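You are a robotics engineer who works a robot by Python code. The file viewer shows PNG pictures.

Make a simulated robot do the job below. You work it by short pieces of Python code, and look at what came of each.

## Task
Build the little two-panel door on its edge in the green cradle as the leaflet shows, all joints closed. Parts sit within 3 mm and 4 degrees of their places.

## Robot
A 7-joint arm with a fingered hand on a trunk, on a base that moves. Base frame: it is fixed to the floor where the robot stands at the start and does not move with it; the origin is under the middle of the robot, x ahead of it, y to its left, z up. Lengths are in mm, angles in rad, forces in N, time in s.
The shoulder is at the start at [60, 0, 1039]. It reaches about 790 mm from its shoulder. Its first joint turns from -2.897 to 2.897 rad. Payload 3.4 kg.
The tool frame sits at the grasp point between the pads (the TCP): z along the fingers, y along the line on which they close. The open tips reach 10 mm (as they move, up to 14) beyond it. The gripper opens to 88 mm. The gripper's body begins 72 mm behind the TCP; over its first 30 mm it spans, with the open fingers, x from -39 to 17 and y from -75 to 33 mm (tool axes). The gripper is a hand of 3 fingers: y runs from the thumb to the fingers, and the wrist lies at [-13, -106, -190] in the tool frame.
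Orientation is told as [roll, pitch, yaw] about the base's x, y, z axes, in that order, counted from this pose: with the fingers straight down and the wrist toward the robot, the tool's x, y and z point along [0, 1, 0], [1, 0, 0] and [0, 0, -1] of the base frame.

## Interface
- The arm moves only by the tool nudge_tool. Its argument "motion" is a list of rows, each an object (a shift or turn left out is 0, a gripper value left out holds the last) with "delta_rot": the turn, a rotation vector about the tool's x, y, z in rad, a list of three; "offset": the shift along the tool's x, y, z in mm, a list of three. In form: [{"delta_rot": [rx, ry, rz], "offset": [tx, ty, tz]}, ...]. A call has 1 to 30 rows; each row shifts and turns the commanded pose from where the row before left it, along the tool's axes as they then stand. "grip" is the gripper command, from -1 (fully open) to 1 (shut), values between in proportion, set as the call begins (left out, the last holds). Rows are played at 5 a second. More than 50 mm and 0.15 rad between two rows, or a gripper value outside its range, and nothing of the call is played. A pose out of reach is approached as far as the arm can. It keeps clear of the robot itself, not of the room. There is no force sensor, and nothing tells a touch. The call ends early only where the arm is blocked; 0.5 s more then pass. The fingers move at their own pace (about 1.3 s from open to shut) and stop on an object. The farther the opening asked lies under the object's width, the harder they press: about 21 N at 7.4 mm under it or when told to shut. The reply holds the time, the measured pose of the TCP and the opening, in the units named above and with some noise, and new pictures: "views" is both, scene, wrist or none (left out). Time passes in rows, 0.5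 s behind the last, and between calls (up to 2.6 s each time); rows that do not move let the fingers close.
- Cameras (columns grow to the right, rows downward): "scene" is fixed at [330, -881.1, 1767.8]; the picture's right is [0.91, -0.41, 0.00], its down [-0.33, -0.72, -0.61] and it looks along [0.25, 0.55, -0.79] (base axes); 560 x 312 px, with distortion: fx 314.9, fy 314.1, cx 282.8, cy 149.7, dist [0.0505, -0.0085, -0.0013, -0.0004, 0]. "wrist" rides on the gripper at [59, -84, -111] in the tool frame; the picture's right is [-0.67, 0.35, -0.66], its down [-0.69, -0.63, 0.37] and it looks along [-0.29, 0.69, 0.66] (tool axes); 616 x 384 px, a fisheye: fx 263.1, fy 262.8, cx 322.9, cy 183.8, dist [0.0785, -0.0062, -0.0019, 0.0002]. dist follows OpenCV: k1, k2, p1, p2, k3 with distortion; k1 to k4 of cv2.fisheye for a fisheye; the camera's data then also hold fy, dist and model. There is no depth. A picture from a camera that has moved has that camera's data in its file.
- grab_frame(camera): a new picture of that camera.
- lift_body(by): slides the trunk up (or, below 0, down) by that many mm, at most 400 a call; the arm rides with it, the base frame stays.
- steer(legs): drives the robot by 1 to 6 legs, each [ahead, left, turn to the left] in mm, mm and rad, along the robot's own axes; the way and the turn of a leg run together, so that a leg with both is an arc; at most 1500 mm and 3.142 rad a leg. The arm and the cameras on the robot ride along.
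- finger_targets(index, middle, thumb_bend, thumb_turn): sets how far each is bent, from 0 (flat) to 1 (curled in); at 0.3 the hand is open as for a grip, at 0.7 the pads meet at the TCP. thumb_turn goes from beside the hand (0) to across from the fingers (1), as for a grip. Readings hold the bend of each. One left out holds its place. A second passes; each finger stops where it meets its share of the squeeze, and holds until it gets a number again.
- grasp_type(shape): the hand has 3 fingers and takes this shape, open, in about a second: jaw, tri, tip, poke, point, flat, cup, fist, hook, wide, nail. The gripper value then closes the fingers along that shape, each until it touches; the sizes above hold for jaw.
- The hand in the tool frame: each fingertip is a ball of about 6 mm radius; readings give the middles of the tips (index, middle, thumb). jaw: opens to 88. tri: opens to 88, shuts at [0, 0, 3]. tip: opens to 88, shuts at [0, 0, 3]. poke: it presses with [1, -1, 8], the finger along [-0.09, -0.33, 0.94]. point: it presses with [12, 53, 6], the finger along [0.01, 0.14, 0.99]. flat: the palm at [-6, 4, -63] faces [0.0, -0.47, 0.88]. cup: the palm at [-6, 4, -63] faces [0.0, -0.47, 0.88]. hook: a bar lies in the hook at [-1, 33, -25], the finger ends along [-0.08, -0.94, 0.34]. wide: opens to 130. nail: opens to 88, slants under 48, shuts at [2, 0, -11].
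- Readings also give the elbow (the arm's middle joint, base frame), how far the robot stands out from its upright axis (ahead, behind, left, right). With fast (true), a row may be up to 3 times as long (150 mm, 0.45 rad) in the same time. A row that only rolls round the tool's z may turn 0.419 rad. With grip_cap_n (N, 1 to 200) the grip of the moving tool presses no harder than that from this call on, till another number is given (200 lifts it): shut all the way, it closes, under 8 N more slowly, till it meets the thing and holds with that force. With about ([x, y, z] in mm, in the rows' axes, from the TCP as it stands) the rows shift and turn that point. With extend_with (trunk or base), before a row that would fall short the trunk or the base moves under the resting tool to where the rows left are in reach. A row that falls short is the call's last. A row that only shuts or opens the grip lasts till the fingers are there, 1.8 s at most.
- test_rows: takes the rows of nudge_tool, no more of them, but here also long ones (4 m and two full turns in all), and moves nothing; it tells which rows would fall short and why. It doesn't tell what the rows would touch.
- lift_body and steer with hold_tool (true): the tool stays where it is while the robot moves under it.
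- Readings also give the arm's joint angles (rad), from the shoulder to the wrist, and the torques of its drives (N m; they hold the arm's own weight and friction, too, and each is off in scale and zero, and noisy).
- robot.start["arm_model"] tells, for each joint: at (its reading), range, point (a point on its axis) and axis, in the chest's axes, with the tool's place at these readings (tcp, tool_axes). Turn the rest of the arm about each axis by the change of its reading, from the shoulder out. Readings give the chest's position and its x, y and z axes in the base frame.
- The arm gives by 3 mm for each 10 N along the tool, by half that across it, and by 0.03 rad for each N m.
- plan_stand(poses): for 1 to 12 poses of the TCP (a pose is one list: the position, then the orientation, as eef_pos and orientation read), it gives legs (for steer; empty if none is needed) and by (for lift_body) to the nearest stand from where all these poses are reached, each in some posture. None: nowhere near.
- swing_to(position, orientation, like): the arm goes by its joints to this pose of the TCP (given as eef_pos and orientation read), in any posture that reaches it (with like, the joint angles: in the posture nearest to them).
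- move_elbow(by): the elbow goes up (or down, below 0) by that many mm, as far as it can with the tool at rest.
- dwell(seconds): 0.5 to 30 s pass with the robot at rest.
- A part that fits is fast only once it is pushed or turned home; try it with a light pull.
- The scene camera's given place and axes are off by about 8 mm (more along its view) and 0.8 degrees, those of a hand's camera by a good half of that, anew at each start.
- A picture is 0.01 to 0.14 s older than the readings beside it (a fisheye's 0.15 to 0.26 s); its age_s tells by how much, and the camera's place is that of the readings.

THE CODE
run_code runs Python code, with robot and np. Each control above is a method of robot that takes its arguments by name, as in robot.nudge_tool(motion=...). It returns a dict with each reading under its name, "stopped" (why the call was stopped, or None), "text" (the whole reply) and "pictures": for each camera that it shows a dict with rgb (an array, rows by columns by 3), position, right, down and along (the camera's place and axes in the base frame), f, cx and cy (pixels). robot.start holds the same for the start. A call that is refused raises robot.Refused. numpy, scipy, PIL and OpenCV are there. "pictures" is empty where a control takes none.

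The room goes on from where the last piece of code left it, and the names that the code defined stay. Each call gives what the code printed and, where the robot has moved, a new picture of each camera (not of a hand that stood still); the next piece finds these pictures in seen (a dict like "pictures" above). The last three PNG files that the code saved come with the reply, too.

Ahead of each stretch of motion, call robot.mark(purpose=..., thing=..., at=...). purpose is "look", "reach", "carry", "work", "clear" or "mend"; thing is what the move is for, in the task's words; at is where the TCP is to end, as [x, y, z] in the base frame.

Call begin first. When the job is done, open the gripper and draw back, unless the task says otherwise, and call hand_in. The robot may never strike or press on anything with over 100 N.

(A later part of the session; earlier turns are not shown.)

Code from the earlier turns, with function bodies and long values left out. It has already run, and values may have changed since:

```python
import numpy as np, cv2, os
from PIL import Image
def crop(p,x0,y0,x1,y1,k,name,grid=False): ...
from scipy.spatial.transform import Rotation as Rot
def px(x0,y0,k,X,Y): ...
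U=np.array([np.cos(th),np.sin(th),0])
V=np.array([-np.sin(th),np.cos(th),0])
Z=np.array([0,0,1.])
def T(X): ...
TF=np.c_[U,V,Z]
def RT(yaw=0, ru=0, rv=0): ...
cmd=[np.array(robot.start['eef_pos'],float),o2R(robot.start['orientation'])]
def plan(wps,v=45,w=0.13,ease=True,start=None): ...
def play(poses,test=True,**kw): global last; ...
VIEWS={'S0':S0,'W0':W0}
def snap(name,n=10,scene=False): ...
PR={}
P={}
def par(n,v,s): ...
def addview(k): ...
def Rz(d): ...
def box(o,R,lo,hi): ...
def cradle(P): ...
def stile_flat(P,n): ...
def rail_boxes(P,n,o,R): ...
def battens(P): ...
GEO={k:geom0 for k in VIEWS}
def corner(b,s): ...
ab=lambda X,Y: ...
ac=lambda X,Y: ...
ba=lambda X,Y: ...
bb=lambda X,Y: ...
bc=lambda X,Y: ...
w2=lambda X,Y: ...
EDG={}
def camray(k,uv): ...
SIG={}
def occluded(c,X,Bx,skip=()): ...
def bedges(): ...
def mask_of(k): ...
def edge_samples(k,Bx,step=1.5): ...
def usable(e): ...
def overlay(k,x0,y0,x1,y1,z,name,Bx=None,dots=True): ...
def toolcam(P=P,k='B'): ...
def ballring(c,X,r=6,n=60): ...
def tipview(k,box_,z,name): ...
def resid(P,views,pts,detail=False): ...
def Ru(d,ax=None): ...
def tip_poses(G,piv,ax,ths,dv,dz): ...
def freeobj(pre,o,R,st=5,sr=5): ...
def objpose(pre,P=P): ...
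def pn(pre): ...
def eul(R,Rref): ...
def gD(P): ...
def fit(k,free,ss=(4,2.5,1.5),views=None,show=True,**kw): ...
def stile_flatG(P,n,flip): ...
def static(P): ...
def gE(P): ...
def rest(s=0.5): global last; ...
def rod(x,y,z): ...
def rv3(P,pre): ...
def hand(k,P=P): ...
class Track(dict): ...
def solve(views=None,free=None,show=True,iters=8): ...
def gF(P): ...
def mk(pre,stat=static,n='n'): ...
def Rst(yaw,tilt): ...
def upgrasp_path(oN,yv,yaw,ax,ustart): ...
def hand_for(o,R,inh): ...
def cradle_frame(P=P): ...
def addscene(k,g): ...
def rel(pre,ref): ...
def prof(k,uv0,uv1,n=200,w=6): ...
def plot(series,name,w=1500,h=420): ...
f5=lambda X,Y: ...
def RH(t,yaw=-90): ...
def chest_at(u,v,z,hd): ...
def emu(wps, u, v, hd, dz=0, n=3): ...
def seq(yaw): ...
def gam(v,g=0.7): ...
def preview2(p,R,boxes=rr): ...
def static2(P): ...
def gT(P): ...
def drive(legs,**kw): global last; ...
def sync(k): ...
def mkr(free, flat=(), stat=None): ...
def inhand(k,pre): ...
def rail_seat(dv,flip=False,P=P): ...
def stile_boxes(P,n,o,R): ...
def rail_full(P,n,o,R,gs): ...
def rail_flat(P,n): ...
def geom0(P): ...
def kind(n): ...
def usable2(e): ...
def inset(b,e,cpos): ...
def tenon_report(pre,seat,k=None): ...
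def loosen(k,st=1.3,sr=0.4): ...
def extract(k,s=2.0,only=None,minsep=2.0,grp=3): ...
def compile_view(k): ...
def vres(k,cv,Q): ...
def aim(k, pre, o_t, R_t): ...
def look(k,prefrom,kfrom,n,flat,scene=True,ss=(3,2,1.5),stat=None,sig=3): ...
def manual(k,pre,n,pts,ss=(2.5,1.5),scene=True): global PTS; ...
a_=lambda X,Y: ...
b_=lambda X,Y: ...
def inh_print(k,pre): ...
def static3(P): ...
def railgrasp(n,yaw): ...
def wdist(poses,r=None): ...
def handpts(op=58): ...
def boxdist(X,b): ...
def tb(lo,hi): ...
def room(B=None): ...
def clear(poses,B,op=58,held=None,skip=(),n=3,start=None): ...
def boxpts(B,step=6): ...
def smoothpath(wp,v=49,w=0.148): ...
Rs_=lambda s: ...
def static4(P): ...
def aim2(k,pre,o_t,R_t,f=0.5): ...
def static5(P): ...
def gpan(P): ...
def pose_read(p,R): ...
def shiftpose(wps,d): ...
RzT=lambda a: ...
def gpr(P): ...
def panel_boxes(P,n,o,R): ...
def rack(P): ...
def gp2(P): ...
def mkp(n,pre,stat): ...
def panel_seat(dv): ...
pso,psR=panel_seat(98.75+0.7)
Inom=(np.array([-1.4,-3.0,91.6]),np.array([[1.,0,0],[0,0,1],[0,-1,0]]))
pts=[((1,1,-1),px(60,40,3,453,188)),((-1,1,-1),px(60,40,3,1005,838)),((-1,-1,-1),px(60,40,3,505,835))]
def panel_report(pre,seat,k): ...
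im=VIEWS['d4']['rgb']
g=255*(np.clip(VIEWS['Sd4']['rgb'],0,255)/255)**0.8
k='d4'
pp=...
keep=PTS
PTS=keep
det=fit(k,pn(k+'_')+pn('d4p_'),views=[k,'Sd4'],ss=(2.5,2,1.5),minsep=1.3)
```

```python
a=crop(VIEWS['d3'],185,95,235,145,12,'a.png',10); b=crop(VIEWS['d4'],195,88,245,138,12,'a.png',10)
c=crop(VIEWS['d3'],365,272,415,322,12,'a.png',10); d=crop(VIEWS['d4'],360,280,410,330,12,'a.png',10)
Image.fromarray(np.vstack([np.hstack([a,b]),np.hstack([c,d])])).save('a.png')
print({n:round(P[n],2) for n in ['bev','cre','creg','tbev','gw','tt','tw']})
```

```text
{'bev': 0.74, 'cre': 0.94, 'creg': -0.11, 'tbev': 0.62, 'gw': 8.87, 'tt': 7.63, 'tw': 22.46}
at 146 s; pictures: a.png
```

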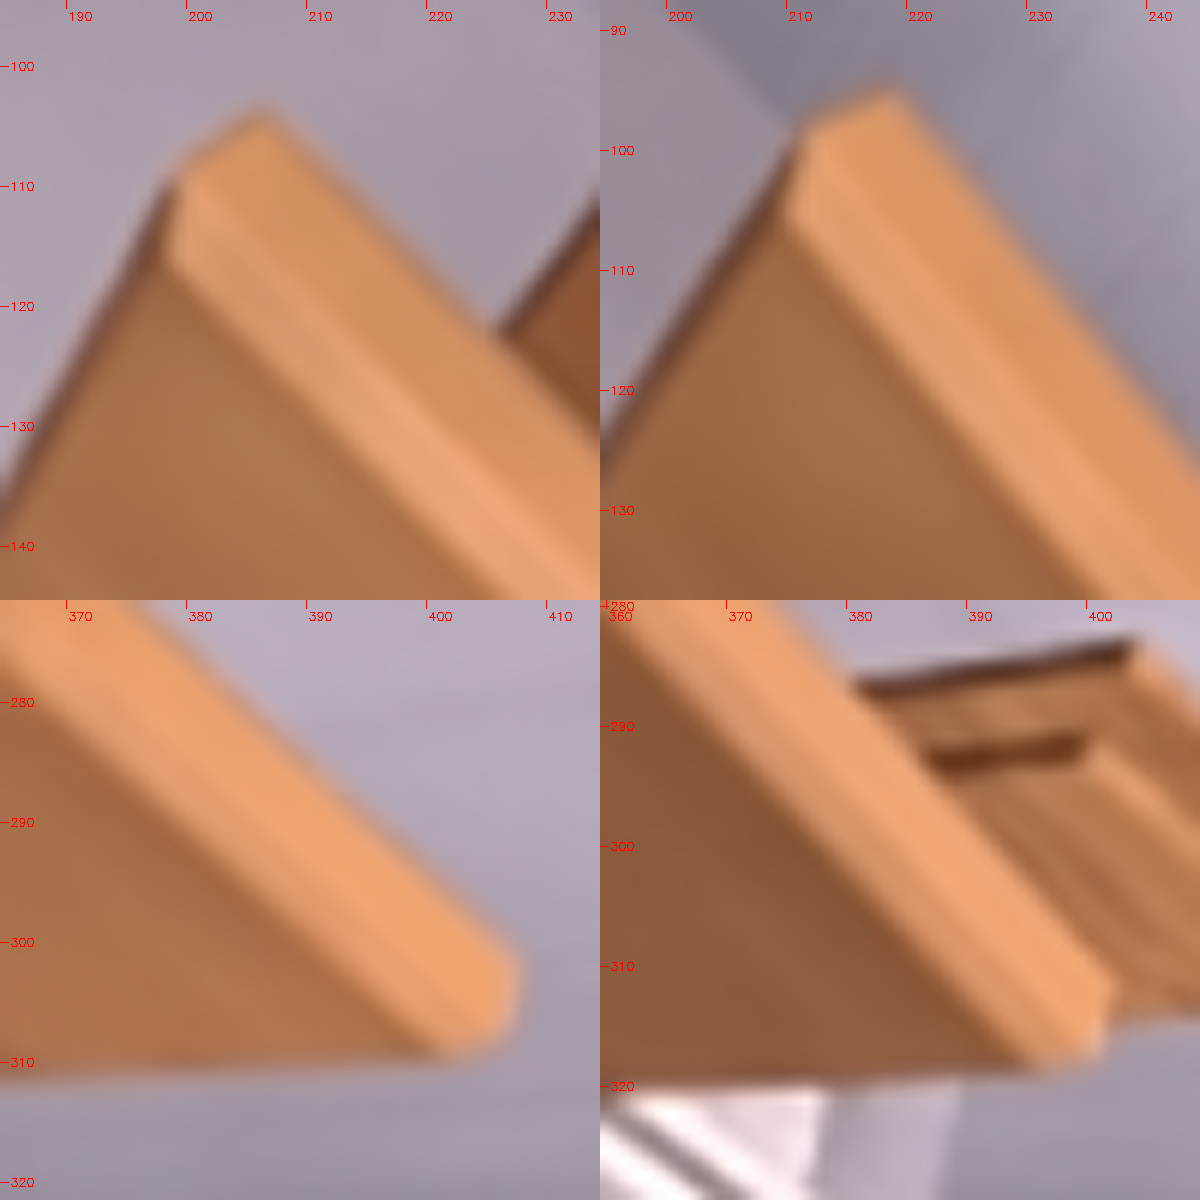

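```python
par('pC',1.6,0.3); P['pT']=8.0; PR['pT']=(7.9,0.4); P['pW']=171; PR['pW']=(171,2); P['pH']=208.5; PR['pH']=(208.5,1.5); P['pB']=23.8; P['pMx']=28.8
def panel_boxes(P,n,o,R):
    w=P['pW']/2; h=P['pH']/2; t=P['pT']/2; c=P['pC']
    return {n:(o,R,np.array([w,h,t-c])), n+'a':box(o,R,(-w+c,-h+c,-t),(w-c,h-c,0)),
            n+'f':box(o,R,(-w+P['pMx'],-h+P['pMx'],-t-P['pF']),(w-P['pMx'],h-P['pMx'],-t)),
            n+'b':box(o,R,(-w+P['pB'],-h+P['pB'],-t-0.03),(w-P['pB'],h-P['pB'],-t+0.01))}
_u2=usable2
def usable2(e):
    n=e['n']
    if n[:2] in('p1','p2') and len(n)==3: return e['sA'][2]==-1 and e['sB'][2]==-1
    if n[:2] in('kw',): return False
    return _u2(e)
_es=edge_samples
def edge_samples(k,Bx,step=1.5):
    return [e for e in _es(k,Bx,step) if not(e['n'][:2] in('p1','p2') and len(e['n'])==3 and not(e['sA'][2]==-1 and e['sB'][2]==-1))]
P['P1_ty']-=0.3; P['P2_ty']-=0.3
PR['R1_rx']=PR['R1_rx']
vs=['d4','Sd4','d3','d2','d1','Sp']
fr2=['pW','pH','pT','pC','pB','pMx','pF']+pn('P1_')+pn('P2_')+pn('d3p_')+pn('d4p_')+pn('d1_')+pn('d2_')+pn('d3_')+pn('d4_')
PR['d3p_ty']=(0,1.5)
det=fit('d4',fr2,views=vs,ss=(1.8,1.4,1.2),minsep=1.5)
overlay('d4',90,80,420,384,3.6,'o.png'); overlay('d3',100,40,420,340,3.5,'a.png')
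panel_report('d4p_',(pso,psR),'d4')
print([d[1:] for d in det if d[1][:2]=='p1' and d[0]=='d4'])
```

```text
cost 278.1 n 1991: pW 171.37±0.29; pH 208.68±0.62; pT 9.17±0.07; pC 1.91±0.04; pB 24.02±0.07; pMx 28.93±0.08; pF 5.31±0.07; P1_tx -3.11±0.21; P1_ty -4.67±0.53; P1_tz 5.04±0.42; P1_rx 0.32±0.20; P1_ry -0.10±0.18; P1_rz -0.03±0.10; P2_tx -3.17±0.31; P2_ty -5.49±0.58; P2_tz 4.89±0.69; P2_rx 0.50±0.41; P2_ry -0.14±0.24; P2_rz -0.11±0.14; d3p_tx 0.22±0.27; d3p_ty 0.69±0.55; d3p_tz -1.57±0.55; d3p_rx -1.28±0.33; d3p_ry -0.18±0.25; d3p_rz 0.18±0.14; d4p_tx 2.12±0.23; d4p_ty -1.01±0.45; d4p_tz -3.11±0.20; d4p_rx 1.38±0.08; d4p_ry -5.62±0.11; d4p_rz 1.10±0.13; d1_tx 2.18±0.51; d1_ty 1.31±0.44; d1_tz -0.46±0.49; d1_rx 0.05±0.10; d1_ry 0.14±0.13; d1_rz 0.11±0.14; d2_tx 0.70±0.51; d2_ty 0.68±0.48; d2_tz -0.69±0.45; d2_rx 0.25±0.12; d2_ry -0.56±0.20; d2_rz 0.08±0.18; d3_tx 1.23±0.60; d3_ty 0.48±0.46; d3_tz -0.34±0.40; d3_rx 0.19±0.15; d3_ry -0.26±0.30; d3_rz -0.03±0.24; d4_tx -0.96±0.21; d4_ty -1.00±0.25; d4_tz -1.25±0.22; d4_rx 0.06±0.03; d4_ry -0.13±0.03; d4_rz 0.13±0.02
bottom L (du,dv,z) [   2.9    5.7 1090.8] bottom R [ -13.7    6.6 1088.2] top mid [  -0.6    2.5 1298.1] rot [ 0.94  1.37 -5.57] sig [0.23, 0.45, 0.2, 0.08, 0.11, 0.13]
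  tips in panel [[5.2, 88.8, 7.5], [-6.3, 88.5, 7.7], [1.1, 89.3, -8.0]] hand-cmd [-1.15  1.82 -0.28] [-0.15 -0.15  0.18]
  in hand [ 1.38 -5.13 91.34] [1.53 1.07 5.75]
[('p1', (-1, 1, -1), (1, 1, -1), 17, -0.05, 0.16), ('p1', (-1, 1, 1), (1, 1, 1), 42, -0.23, 0.23), ('p1', (-1, -1, -1), (-1, 1, -1), 1, 0.59, 0.0), ('p1', (1, -1, -1), (1, 1, -1), 18, 0.05, 0.08), ('p1', (-1, 1, -1), (-1, 1, 1), 1, 0.29, 0.0), ('p1', (1, 1, -1), (1, 1, 1), 1, 0.4, 0.0), ('p1a', (-1, -1, -1), (1, -1, -1), 27, -0.1, 0.12), ('p1a', (-1, 1, -1), (1, 1, -1), 30, -0.02, 0.24), ('p1a', (-1, -1, -1), (-1, 1, -1), 25, -0.21, 0.17), ('p1f', (-1, -1, -1), (1, -1, -1), 2, 0.47, 0.12), ('p1f', (-1, 1, -1), (1, 1, -1), 12, 0.04, 0.14), ('p1f', (-1, -1, -1), (-1, 1, -1), 1, 0.54, 0.0), ('p1b', (-1, 1, -1), (1, 1, -1), 23, 0.76, 0.81), ('p1b', (-1, -1, -1), (-1, 1, -1), 1, 0.99, 0.0), ('p1b', (1, -1, -1), (1, 1, -1), 2, -0.45, 0.11)]
at 146 s; pictures: o.png, a.png
```

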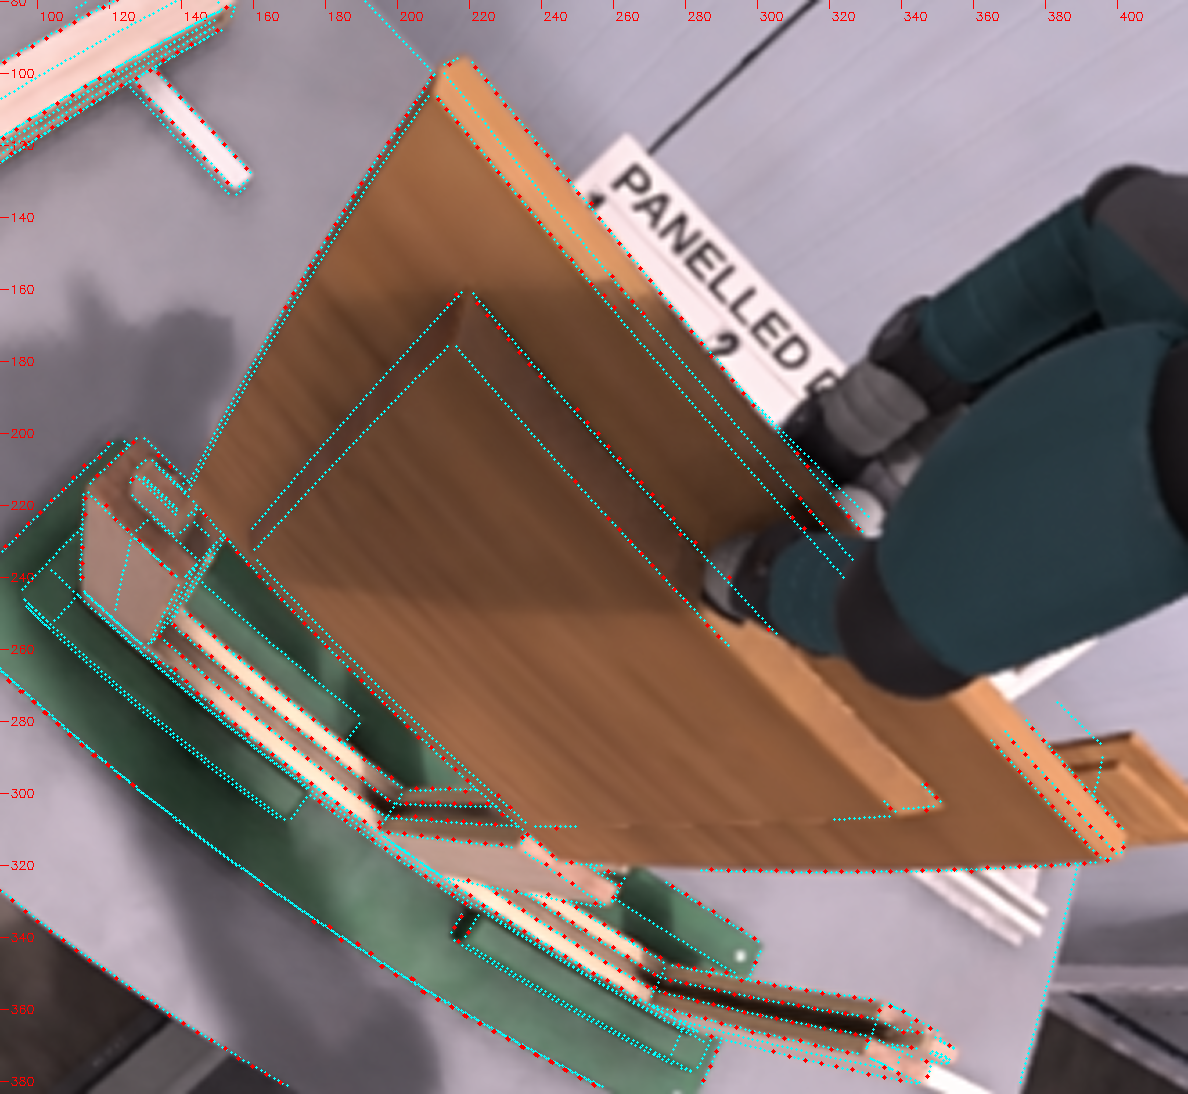

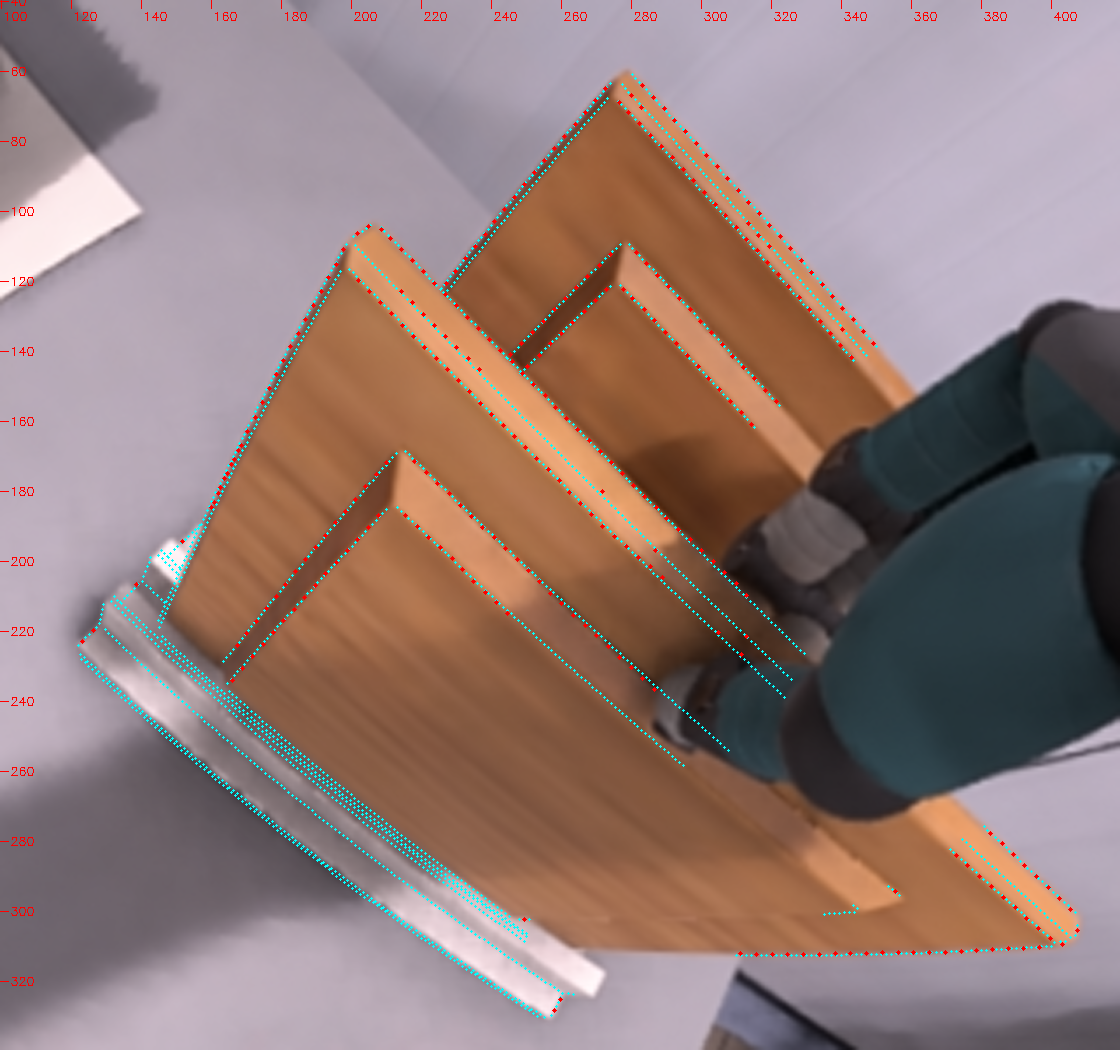

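```python
for pre in ('R1_','R2_','R3_'):
    freeobj(pre,*objpose(pre),(0.3,0.8,0.8),(1.0,0.7,0.7))
det=fit('d4',pn('R1_')+pn('R2_')+pn('R3_')+pn('d4_')+pn('d4p_')+pn('c3_')+pn('c1_')+pn('b7_'),views=['d4','Sd4','c3','c1','b7','Sb7'],ss=(1.5,),minsep=1.5,show=False)
def rail_tops():
    o0,R0_=objpose('Bs_'); out={}
    for pre in ('R1_','R3_','R2_'):
        o,R=objpose(pre); up=R[:,0]*np.sign(R[2,0]); t=o+up*P['rL']/2; b=o-up*P['rL']/2; out[pre]=t
        print(pre,'top (du,dv,z)',np.r_[(t-o0)@R0_[:,2],(t-o0)@R0_[:,0],t[2]].round(1),'bottom',np.r_[(b-o0)@R0_[:,2],(b-o0)@R0_[:,0],b[2]].round(1),'yaw %.1f'%np.degrees(np.arctan(-(R[:,1]@R0_[:,2])/(R[:,1]@R0_[:,0]))),'sig',[round(float(SIG[n]),2) for n in pn(pre)])
    return out
tops=rail_tops(); panel_report('d4p_',(pso,psR),'d4')
```

```text
R1_ top (du,dv,z) [  -0.1  197.4 1049.2] bottom [ -0.4 196.9 859.7] yaw 0.0 sig [0.22, 0.36, 0.19, 0.27, 0.1, 0.23]
R3_ top (du,dv,z) [   0.1    0.3 1049. ] bottom [  0.6   1.5 859.5] yaw 0.0 sig [0.16, 0.23, 0.11, 0.19, 0.07, 0.14]
R2_ top (du,dv,z) [  -0.7 -196.6 1049.5] bottom [  -0.5 -195.7  860. ] yaw 0.1 sig [0.28, 0.37, 0.2, 0.41, 0.13, 0.25]
bottom L (du,dv,z) [   3.     6.  1090.5] bottom R [ -13.7    6.8 1087.8] top mid [  -0.6    2.7 1297.7] rot [ 0.97  1.37 -5.58] sig [0.41, 0.31, 0.23, 0.07, 0.11, 0.12]
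  tips in panel [[5.2, 88.8, 7.5], [-6.2, 88.5, 7.7], [1.2, 89.3, -8.0]] hand-cmd [-1.12  2.02 -0.63] [-0.16 -0.15  0.13]
  in hand [ 1.4  -5.16 91.33] [1.53 1.12 5.71]
at 146 s; pictures: none, as the robot has not moved
```

```python
pso,psR=panel_seat(99.0)
def pz(zb): return pso+Z*(zb+P['pH']/2-pso[2])
def lookp(k,prefrom,kfrom,n,stat,ss=(3,2,1.4),scene=True,show=True,sig=3):
    snap(k,scene=scene); addview(k); loosen(k,1.5,0.4); I_=inhand(kfrom,prefrom)
    for a in 'xyz':
        for b in 'tr': P[k+'_'+b+a]=P[kfrom+'_'+b+a]
    p,R=hand(k); pre=k+'p_'; freeobj(pre,p+R@I_[0],R@I_[1],sig,sig); GEO[k]=mkp(n,pre,stat)
    if scene: addscene('S'+k,GEO[k])
    return fit(k,pn(k+'_')+pn(pre),views=[k,'S'+k] if scene else [k],ss=ss,minsep=1.5,show=show)
h=aim2('d4','d4p_',pz(1080.5),psR,f=0.6); print(T(h[0]),eul(h[1],RT(0)))
robot.mark(purpose='carry',thing='panel',at=[float(x) for x in h[0]])
play(plan([h],v=4,w=0.03)); rest(1.0)
lookp('d5','d4p_','d4','p1',static5)
overlay('d5',90,80,420,384,3.6,'o.png')
panel_report('d5p_',(pso,psR),'d5')
```

```text
hand-cmd [-1.12  2.02 -0.63] [-0.16 -0.15  0.13]
[[  -0.34   91.57 1276.28]] [-1.13 -1.54  5.62]
t 148.0 stopped None tcp(T) [   1.33   92.55 1277.7 ] err(T) [1.67 0.98 1.42] rot err deg [-0.04  0.39 -0.05] width 1.5 bend [0.7, 0.69, 0.65, 1.0]
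  q [-0.745, 0.478, 0.934, 0.92, -0.997, 1.578, 1.005] tq [0.11, -10.53, 1.34, -5.28, -0.77, -0.52, 0.0] elbow [-220. -189. 1341.] chest [221.5, -488.8, 1115.5] tips [[6.8, 3.9, 2.5], [-9.5, 6.0, 3.5], [-0.3, -10.9, 2.3]]
t 149.0 stopped None tcp(T) [   1.4    92.42 1277.8 ] err(T) [1.73 0.85 1.52] rot err deg [-0.04  0.39 -0.05] width 1.6 bend [0.7, 0.7, 0.65, 1.0]
  q [-0.745, 0.478, 0.934, 0.922, -0.997, 1.578, 1.005] tq [-0.22, -9.91, 1.42, -5.64, -0.72, -0.44, -0.05] elbow [-220. -189. 1341.] chest [221.5, -488.8, 1115.5] tips [[4.7, 6.3, 3.0], [-11.2, 4.9, 3.7], [-1.2, -10.7, 1.6]]
cost 200.9 n 971: d5_tx -0.35±0.20; d5_ty -0.81±0.24; d5_tz -2.19±0.25; d5_rx 0.10±0.03; d5_ry -0.16±0.03; d5_rz 0.10±0.02; d5p_tx -3.88±0.21; d5p_ty -0.96±0.32; d5p_tz -3.22±0.19; d5p_rx 3.06±0.07; d5p_ry 1.08±0.12; d5p_rz -1.61±0.11
bottom L (du,dv,z) [ -11.6   -6.8 1077. ] bottom R [  -8.4   -6.7 1081.5] top mid [   1.8   -1.1 1287.5] rot [-1.52  3.27  1.02] sig [0.21, 0.32, 0.19, 0.07, 0.12, 0.11]
  tips in panel [[7.0, 89.7, 7.9], [-8.9, 88.8, 7.8], [-0.2, 89.6, -8.7]] hand-cmd [ 0.05 -0.34 -1.13] [ 0.12  0.18 -0.04]
  in hand [-1.93 -9.42 91.65] [ 4.69 -0.36  4.6 ]
at 149 s; pictures: scene, wrist, o.png
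```

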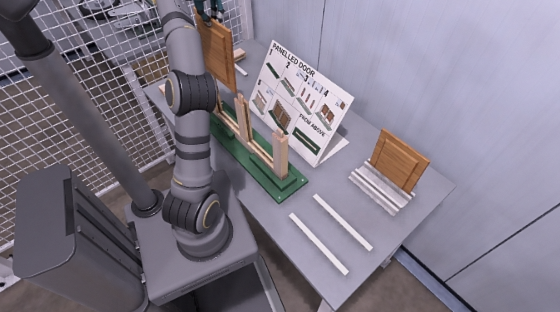

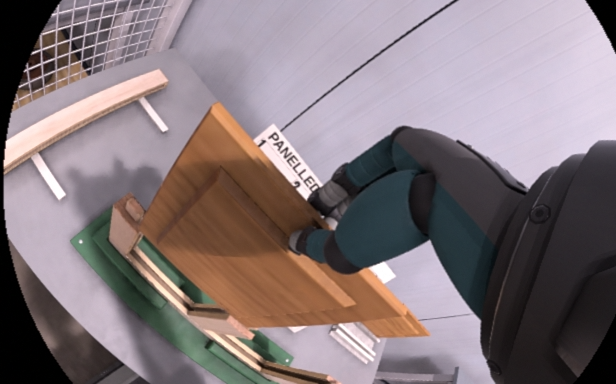

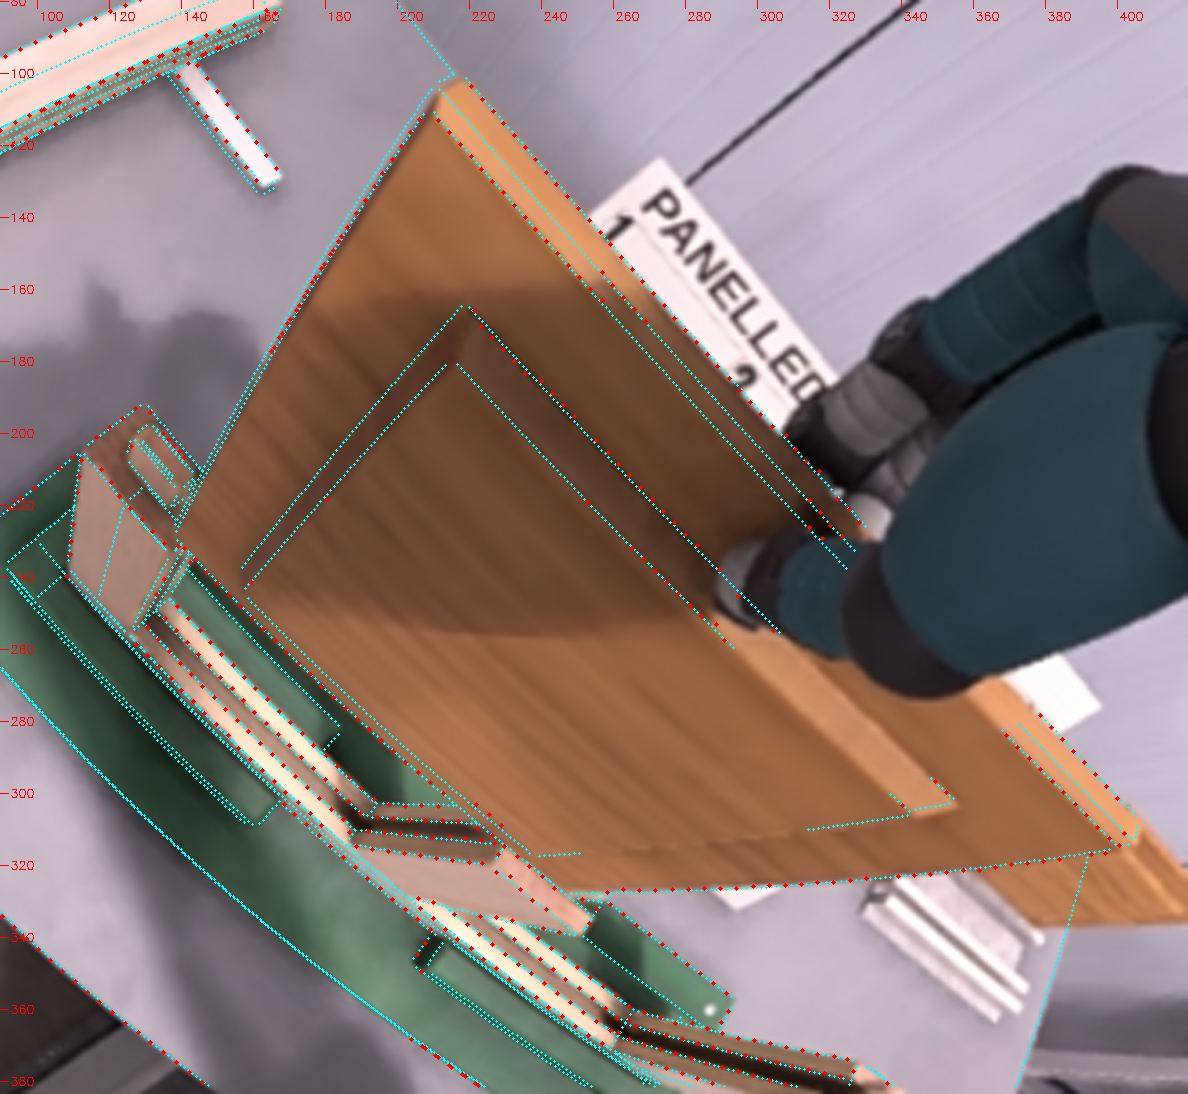

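```python
prev='d5'
for k in ('d6','d7'):
    rest(0.7); lookp(k,prev+'p_',prev,'p1',static5,show=False); panel_report(k+'p_',(pso,psR),k); prev=k
overlay('d7',90,80,420,384,3.6,'o.png')
```

```text
t 149.7 stopped None tcp(T) [   1.42   92.52 1277.8 ] err(T) [1.76 0.95 1.52] rot err deg [-0.04  0.39 -0.05] width 1.5 bend [0.7, 0.7, 0.65, 1.0]
  q [-0.745, 0.478, 0.934, 0.922, -0.997, 1.578, 1.005] tq [-0.13, -10.1, 1.45, -5.53, -0.7, -0.47, -0.04] elbow [-220. -189. 1341.] chest [221.6, -488.8, 1115.5] tips [[4.7, 6.3, 3.0], [-11.2, 4.9, 3.7], [-1.2, -10.7, 1.6]]
bottom L (du,dv,z) [ -14.4   -2.2 1079.5] bottom R [  -7.5   -2.1 1079. ] top mid [   2.    -2.2 1287.5] rot [0.1  3.56 2.3 ] sig [0.21, 0.3, 0.19, 0.07, 0.09, 0.07]
  tips in panel [[7.8, 89.8, 7.9], [-8.1, 89.4, 7.4], [1.0, 89.9, -8.8]] hand-cmd [-0.08 -0.1  -0.8 ] [ 0.07  0.16 -0.04]
  in hand [-0.34 -9.58 91.94] [4.9  1.34 3.34]
t 150.4 stopped None tcp(T) [   1.42   92.52 1277.8 ] err(T) [1.76 0.95 1.52] rot err deg [-0.04  0.39 -0.05] width 1.5 bend [0.7, 0.7, 0.65, 1.0]
  q [-0.745, 0.478, 0.934, 0.922, -0.997, 1.578, 1.005] tq [-0.17, -10.06, 1.44, -5.55, -0.69, -0.44, -0.04] elbow [-220. -189. 1341.] chest [221.6, -488.8, 1115.5] tips [[4.7, 6.3, 3.0], [-11.2, 4.9, 3.7], [-1.2, -10.7, 1.6]]
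bottom L (du,dv,z) [ -15.    -4.6 1078.7] bottom R [  -7.8   -4.4 1080.2] top mid [   1.6   -2.1 1287.7] rot [-0.58  3.58  2.39] sig [0.21, 0.29, 0.18, 0.06, 0.08, 0.07]
  tips in panel [[7.9, 89.5, 8.2], [-8.0, 88.9, 7.7], [1.1, 89.5, -8.5]] hand-cmd [-0.21 -0.05 -1.  ] [ 0.07  0.15 -0.04]
  in hand [ -1.48 -10.    91.54] [4.96 0.67 3.24]
at 150 s; pictures: scene, wrist, o.png
```

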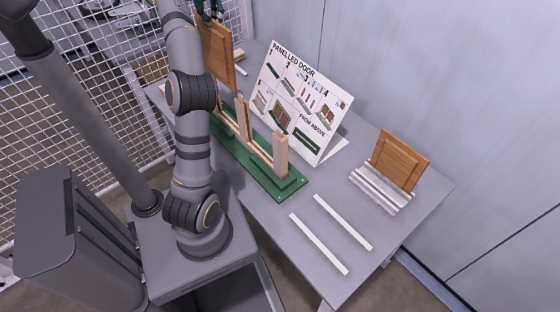

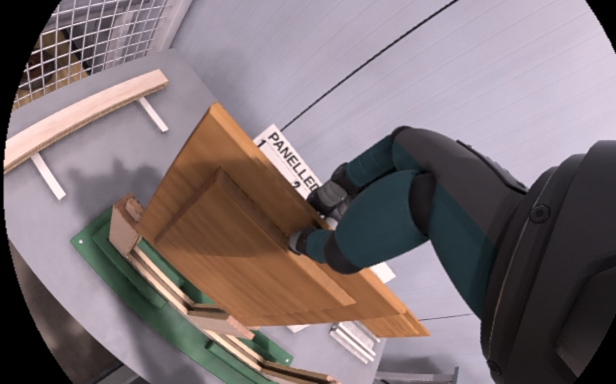

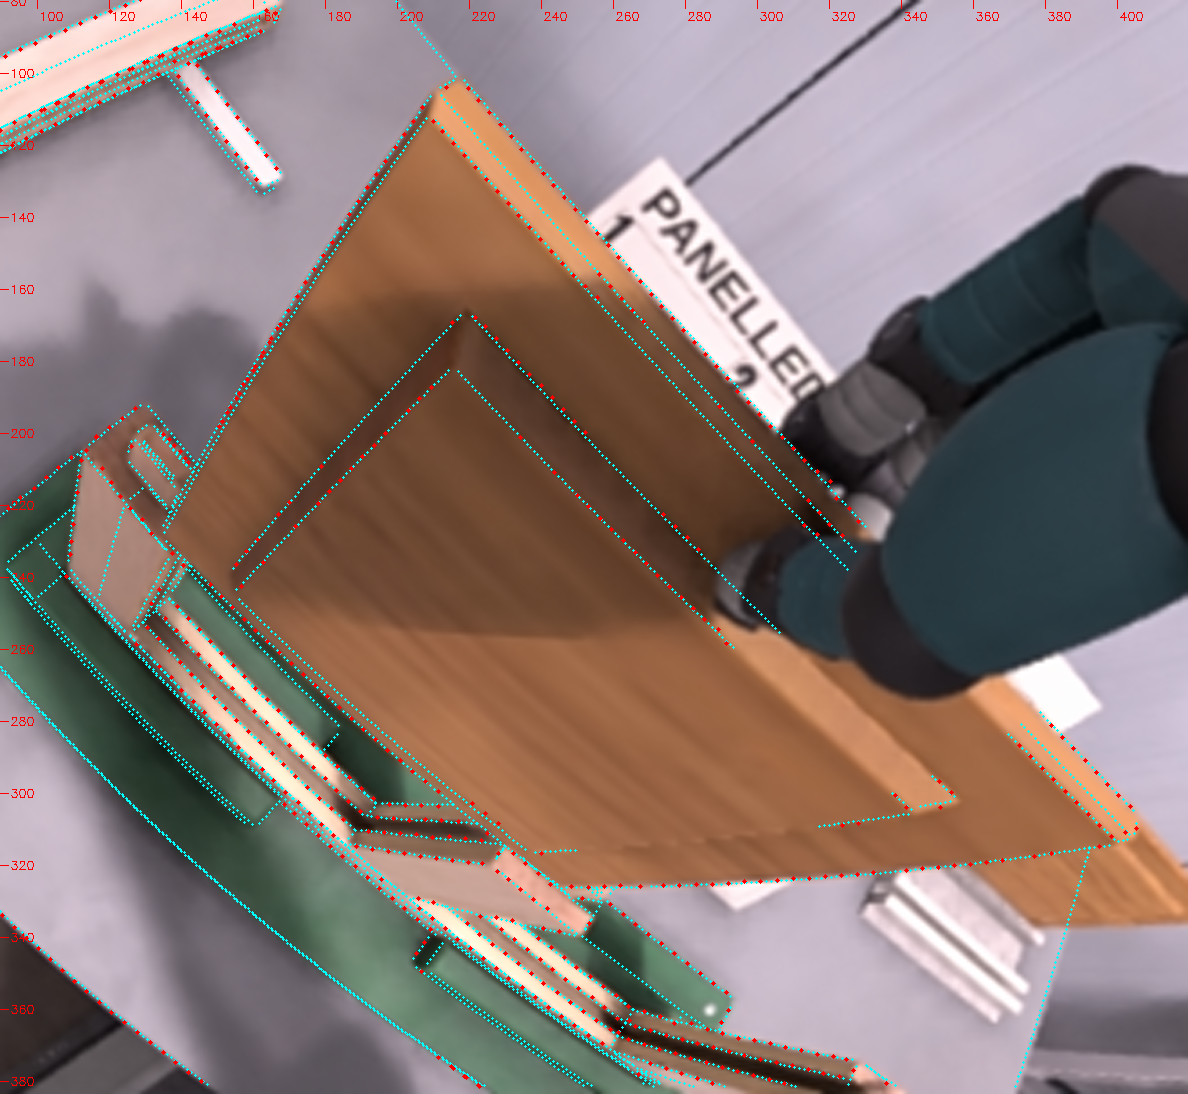

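```python
h=aim2('d7','d7p_',pz(1080.0),psR,f=0.8); print(T(h[0]),eul(h[1],RT(0)))
robot.mark(purpose='carry',thing='panel',at=[float(x) for x in h[0]])
play(plan([h],v=3,w=0.02)); rest(1.0)
prev='d7'
lookp('d8',prev+'p_',prev,'p1',static5,show=False); panel_report('d8p_',(pso,psR),'d8')
overlay('d8',90,80,420,384,3.6,'o.png')
```

```text
hand-cmd [-0.21 -0.05 -1.  ] [ 0.07  0.15 -0.04]
[[  -1.16   93.67 1276.37]] [-0.67 -4.98  3.15]
t 151.9 stopped None tcp(T) [   0.62   91.92 1278.4 ] err(T) [ 1.78 -1.75  2.03] rot err deg [-0.17  0.13 -0.08] width 1.5 bend [0.7, 0.7, 0.65, 1.0]
  q [-0.747, 0.44, 0.916, 0.988, -1.028, 1.546, 1.082] tq [-0.54, -10.06, 1.22, -5.84, -0.88, -0.37, -0.01] elbow [-227. -195. 1343.] chest [221.5, -488.8, 1115.5] tips [[4.7, 6.3, 3.0], [-11.2, 4.9, 3.7], [-1.2, -10.7, 1.6]]
t 152.9 stopped None tcp(T) [   0.65   92.02 1278.4 ] err(T) [ 1.81 -1.66  2.03] rot err deg [-0.17  0.19 -0.08] width 1.5 bend [0.7, 0.7, 0.65, 1.0]
  q [-0.749, 0.44, 0.916, 0.988, -1.028, 1.546, 1.082] tq [-0.17, -9.85, 1.32, -5.61, -0.8, -0.44, -0.05] elbow [-227. -195. 1343.] chest [221.5, -488.8, 1115.5] tips [[4.7, 6.3, 3.0], [-11.2, 4.9, 3.7], [-1.2, -10.7, 1.6]]
bottom L (du,dv,z) [  -2.8   -0.1 1080.9] bottom R [  -2.3   -0.1 1079.8] top mid [   0.6   -1.4 1289. ] rot [0.38 0.88 0.17] sig [0.21, 0.28, 0.18, 0.08, 0.08, 0.07]
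  tips in panel [[7.9, 89.6, 8.3], [-8.1, 89.1, 7.8], [1.1, 89.4, -8.5]] hand-cmd [ 0.4  -1.32  0.34] [-0.08  0.09  0.07]
  in hand [ -0.7  -11.25  91.41] [5.74 1.15 3.15]
at 153 s; pictures: scene, wrist, o.png
```

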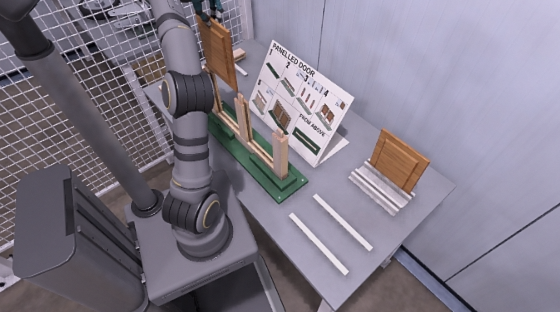

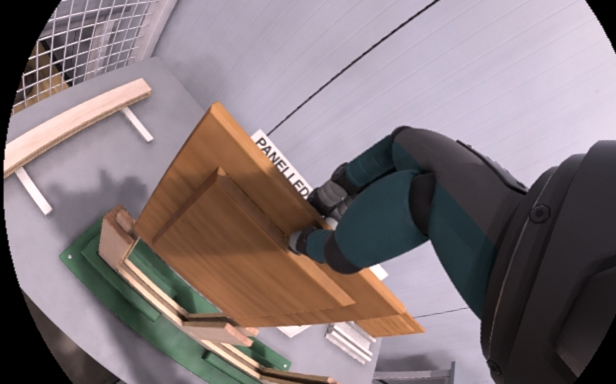

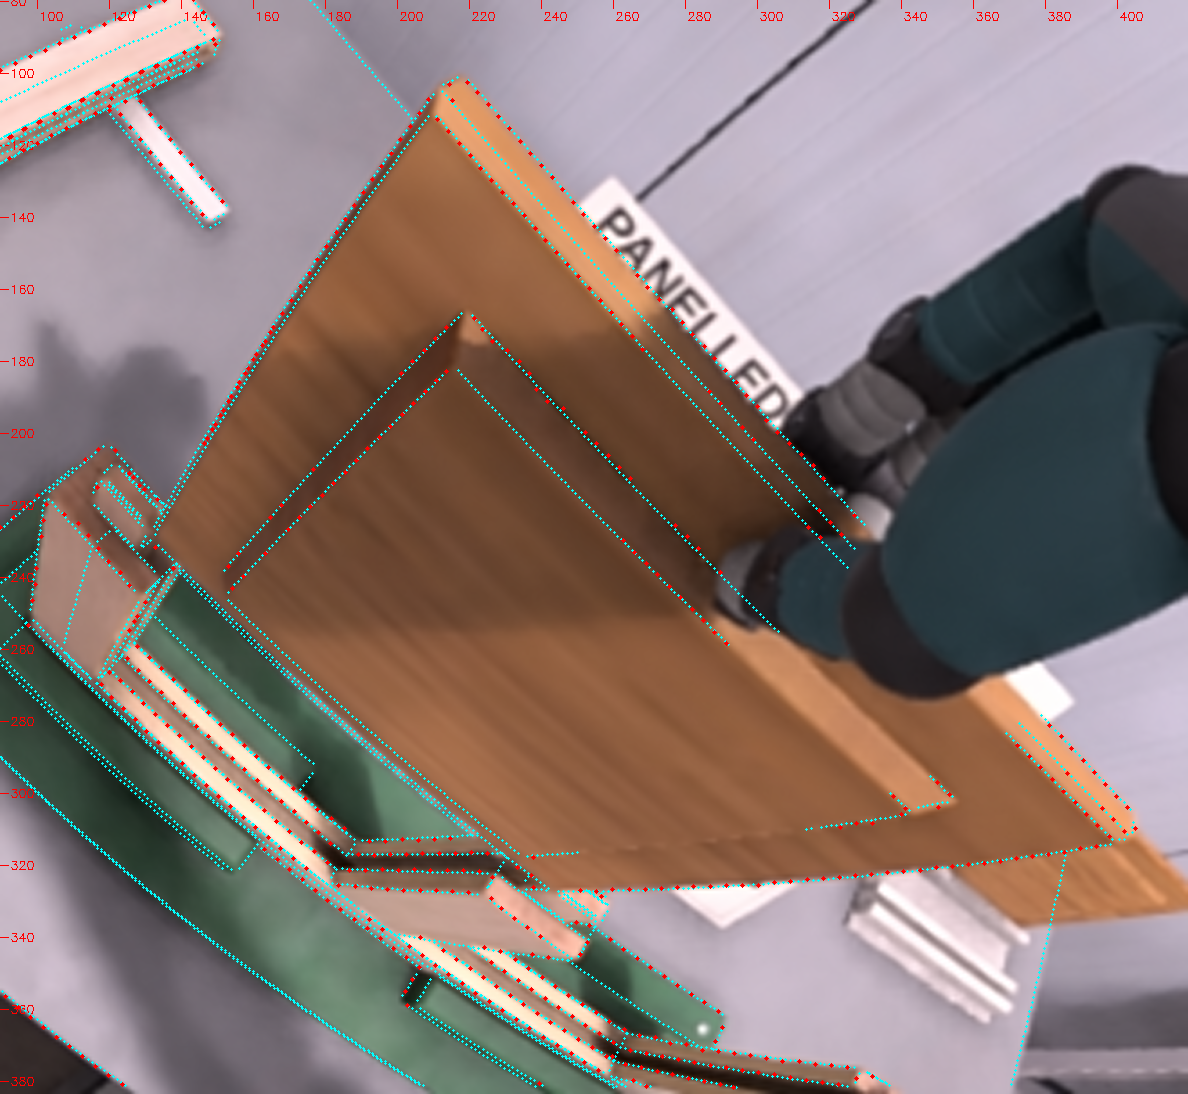

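```python
robot.mark(purpose='carry',thing='panel',at=[float(x) for x in cmd[0]+U*2.3+V*0.7-Z*26])
play(plan([(cmd[0]+U*2.3+V*0.7-Z*4,cmd[1]),(cmd[0]+U*2.3+V*0.7-Z*26,cmd[1])],v=4)); rest(0.7)
lookp('d9','d8p_','d8','p1',static5,show=False); panel_report('d9p_',(pso,psR),'d9')
overlay('d9',90,170,300,384,5.5,'o.png')
```

```text
t 155.2 stopped None tcp(T) [   3.79   95.27 1251.2 ] err(T) [2.65 0.89 0.83] rot err deg [-0.17  0.19 -0.08] width 1.0 bend [0.7, 0.7, 0.66, 1.0]
  q [-0.698, 0.417, 0.911, 1.112, -1.002, 1.463, 1.14] tq [0.06, -9.3, 1.34, -5.78, -0.84, -0.48, -0.01] elbow [-230. -203. 1345.] chest [221.6, -488.8, 1115.5] tips [[4.9, 4.7, 4.7], [-11.2, 4.9, 3.7], [0.0, -10.8, 1.7]]
t 155.9 stopped None tcp(T) [   3.79   95.27 1251.2 ] err(T) [2.65 0.89 0.83] rot err deg [-0.17  0.19 -0.08] width 1.0 bend [0.7, 0.7, 0.66, 1.0]
  q [-0.698, 0.417, 0.911, 1.112, -1.002, 1.463, 1.14] tq [-0.19, -9.54, 1.49, -6.03, -0.82, -0.4, -0.05] elbow [-230. -203. 1345.] chest [221.6, -488.8, 1115.5] tips [[4.9, 4.7, 4.7], [-11.2, 4.9, 3.7], [0.0, -10.8, 1.7]]
bottom L (du,dv,z) [   2.6    1.3 1053.4] bottom R [   2.5    1.4 1052.7] top mid [   3.6    0.5 1261.7] rot [ 0.23  0.3  -0.04] sig [0.18, 0.28, 0.16, 0.06, 0.08, 0.08]
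  tips in panel [[7.9, 87.8, 7.3], [-8.1, 89.1, 8.3], [2.2, 89.5, -8.1]] hand-cmd [ 1.74 -0.2  -0.81] [-0.04  0.06  0.1 ]
  in hand [ -0.93 -10.91  91.58] [5.2  0.94 3.39]
at 156 s; pictures: scene, wrist, o.png
```

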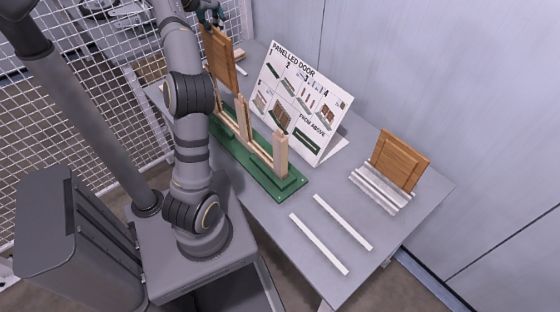

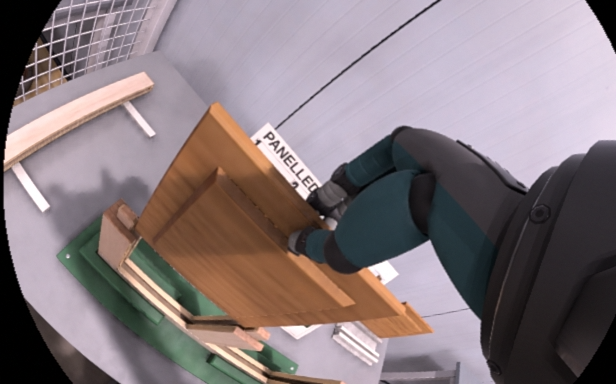

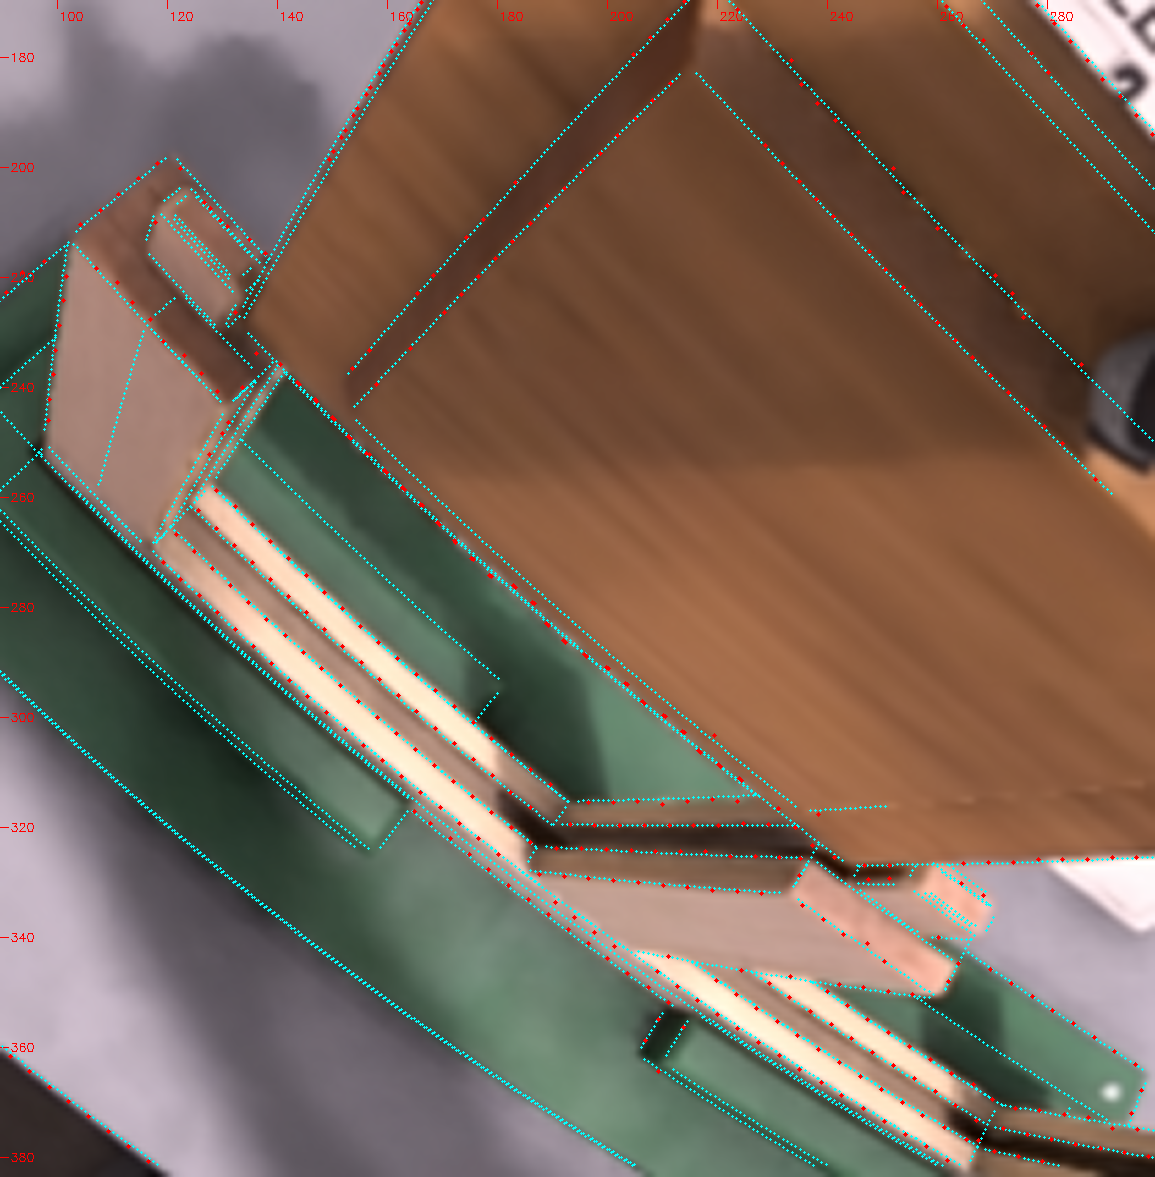

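```python
c=cmd[0]-U*2.2-V*0.8
robot.mark(purpose='work',thing='panel',at=[float(x) for x in c-Z*7])
play([(cmd[0]-U*1.2-V*0.4,cmd[1]),(c-Z*0.5,cmd[1]),(c-Z*2,cmd[1]),(c-Z*4,cmd[1]),(c-Z*6,cmd[1]),(c-Z*7,cmd[1])]); rest(0.5)
lookp('e1','d9p_','d9','p1',static5,show=False); panel_report('e1p_',(pso,psR),'e1')
overlay('e1',90,170,300,384,5.5,'o.png')
```

```text
t 157.7 stopped None tcp(T) [   1.54   93.63 1244.1 ] err(T) [2.6  0.06 0.73] rot err deg [-0.17  0.19 -0.08] width 1.0 bend [0.7, 0.7, 0.66, 1.0]
  q [-0.675, 0.393, 0.915, 1.166, -0.986, 1.436, 1.161] tq [-0.47, -8.91, 1.28, -5.98, -0.88, -0.41, -0.01] elbow [-232. -207. 1347.] chest [221.6, -488.8, 1115.5] tips [[4.9, 4.7, 4.7], [-11.2, 4.9, 3.7], [0.0, -10.8, 1.7]]
t 158.2 stopped None tcp(T) [   1.54   93.63 1244.  ] err(T) [2.6  0.06 0.63] rot err deg [-0.17  0.19 -0.08] width 1.0 bend [0.7, 0.7, 0.66, 1.0]
  q [-0.675, 0.394, 0.915, 1.166, -0.986, 1.436, 1.161] tq [-0.12, -9.34, 1.35, -6.15, -0.83, -0.38, -0.04] elbow [-232. -207. 1347.] chest [221.5, -488.8, 1115.5] tips [[4.9, 4.7, 4.7], [-11.2, 4.9, 3.7], [0.0, -10.8, 1.7]]
bottom L (du,dv,z) [  -0.1   -0.3 1046.4] bottom R [  -0.2   -0.3 1045.8] top mid [   1.1   -0.9 1254.8] rot [ 0.19  0.32 -0.03] sig [0.18, 0.26, 0.16, 0.06, 0.08, 0.08]
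  tips in panel [[7.9, 87.8, 7.3], [-8.1, 89.1, 8.4], [2.1, 89.5, -8.1]] hand-cmd [ 1.41 -0.86 -0.8 ] [-0.06  0.09  0.09]
  in hand [ -0.95 -10.93  91.54] [5.19 0.91 3.38]
at 158 s; pictures: scene, wrist, o.png
```

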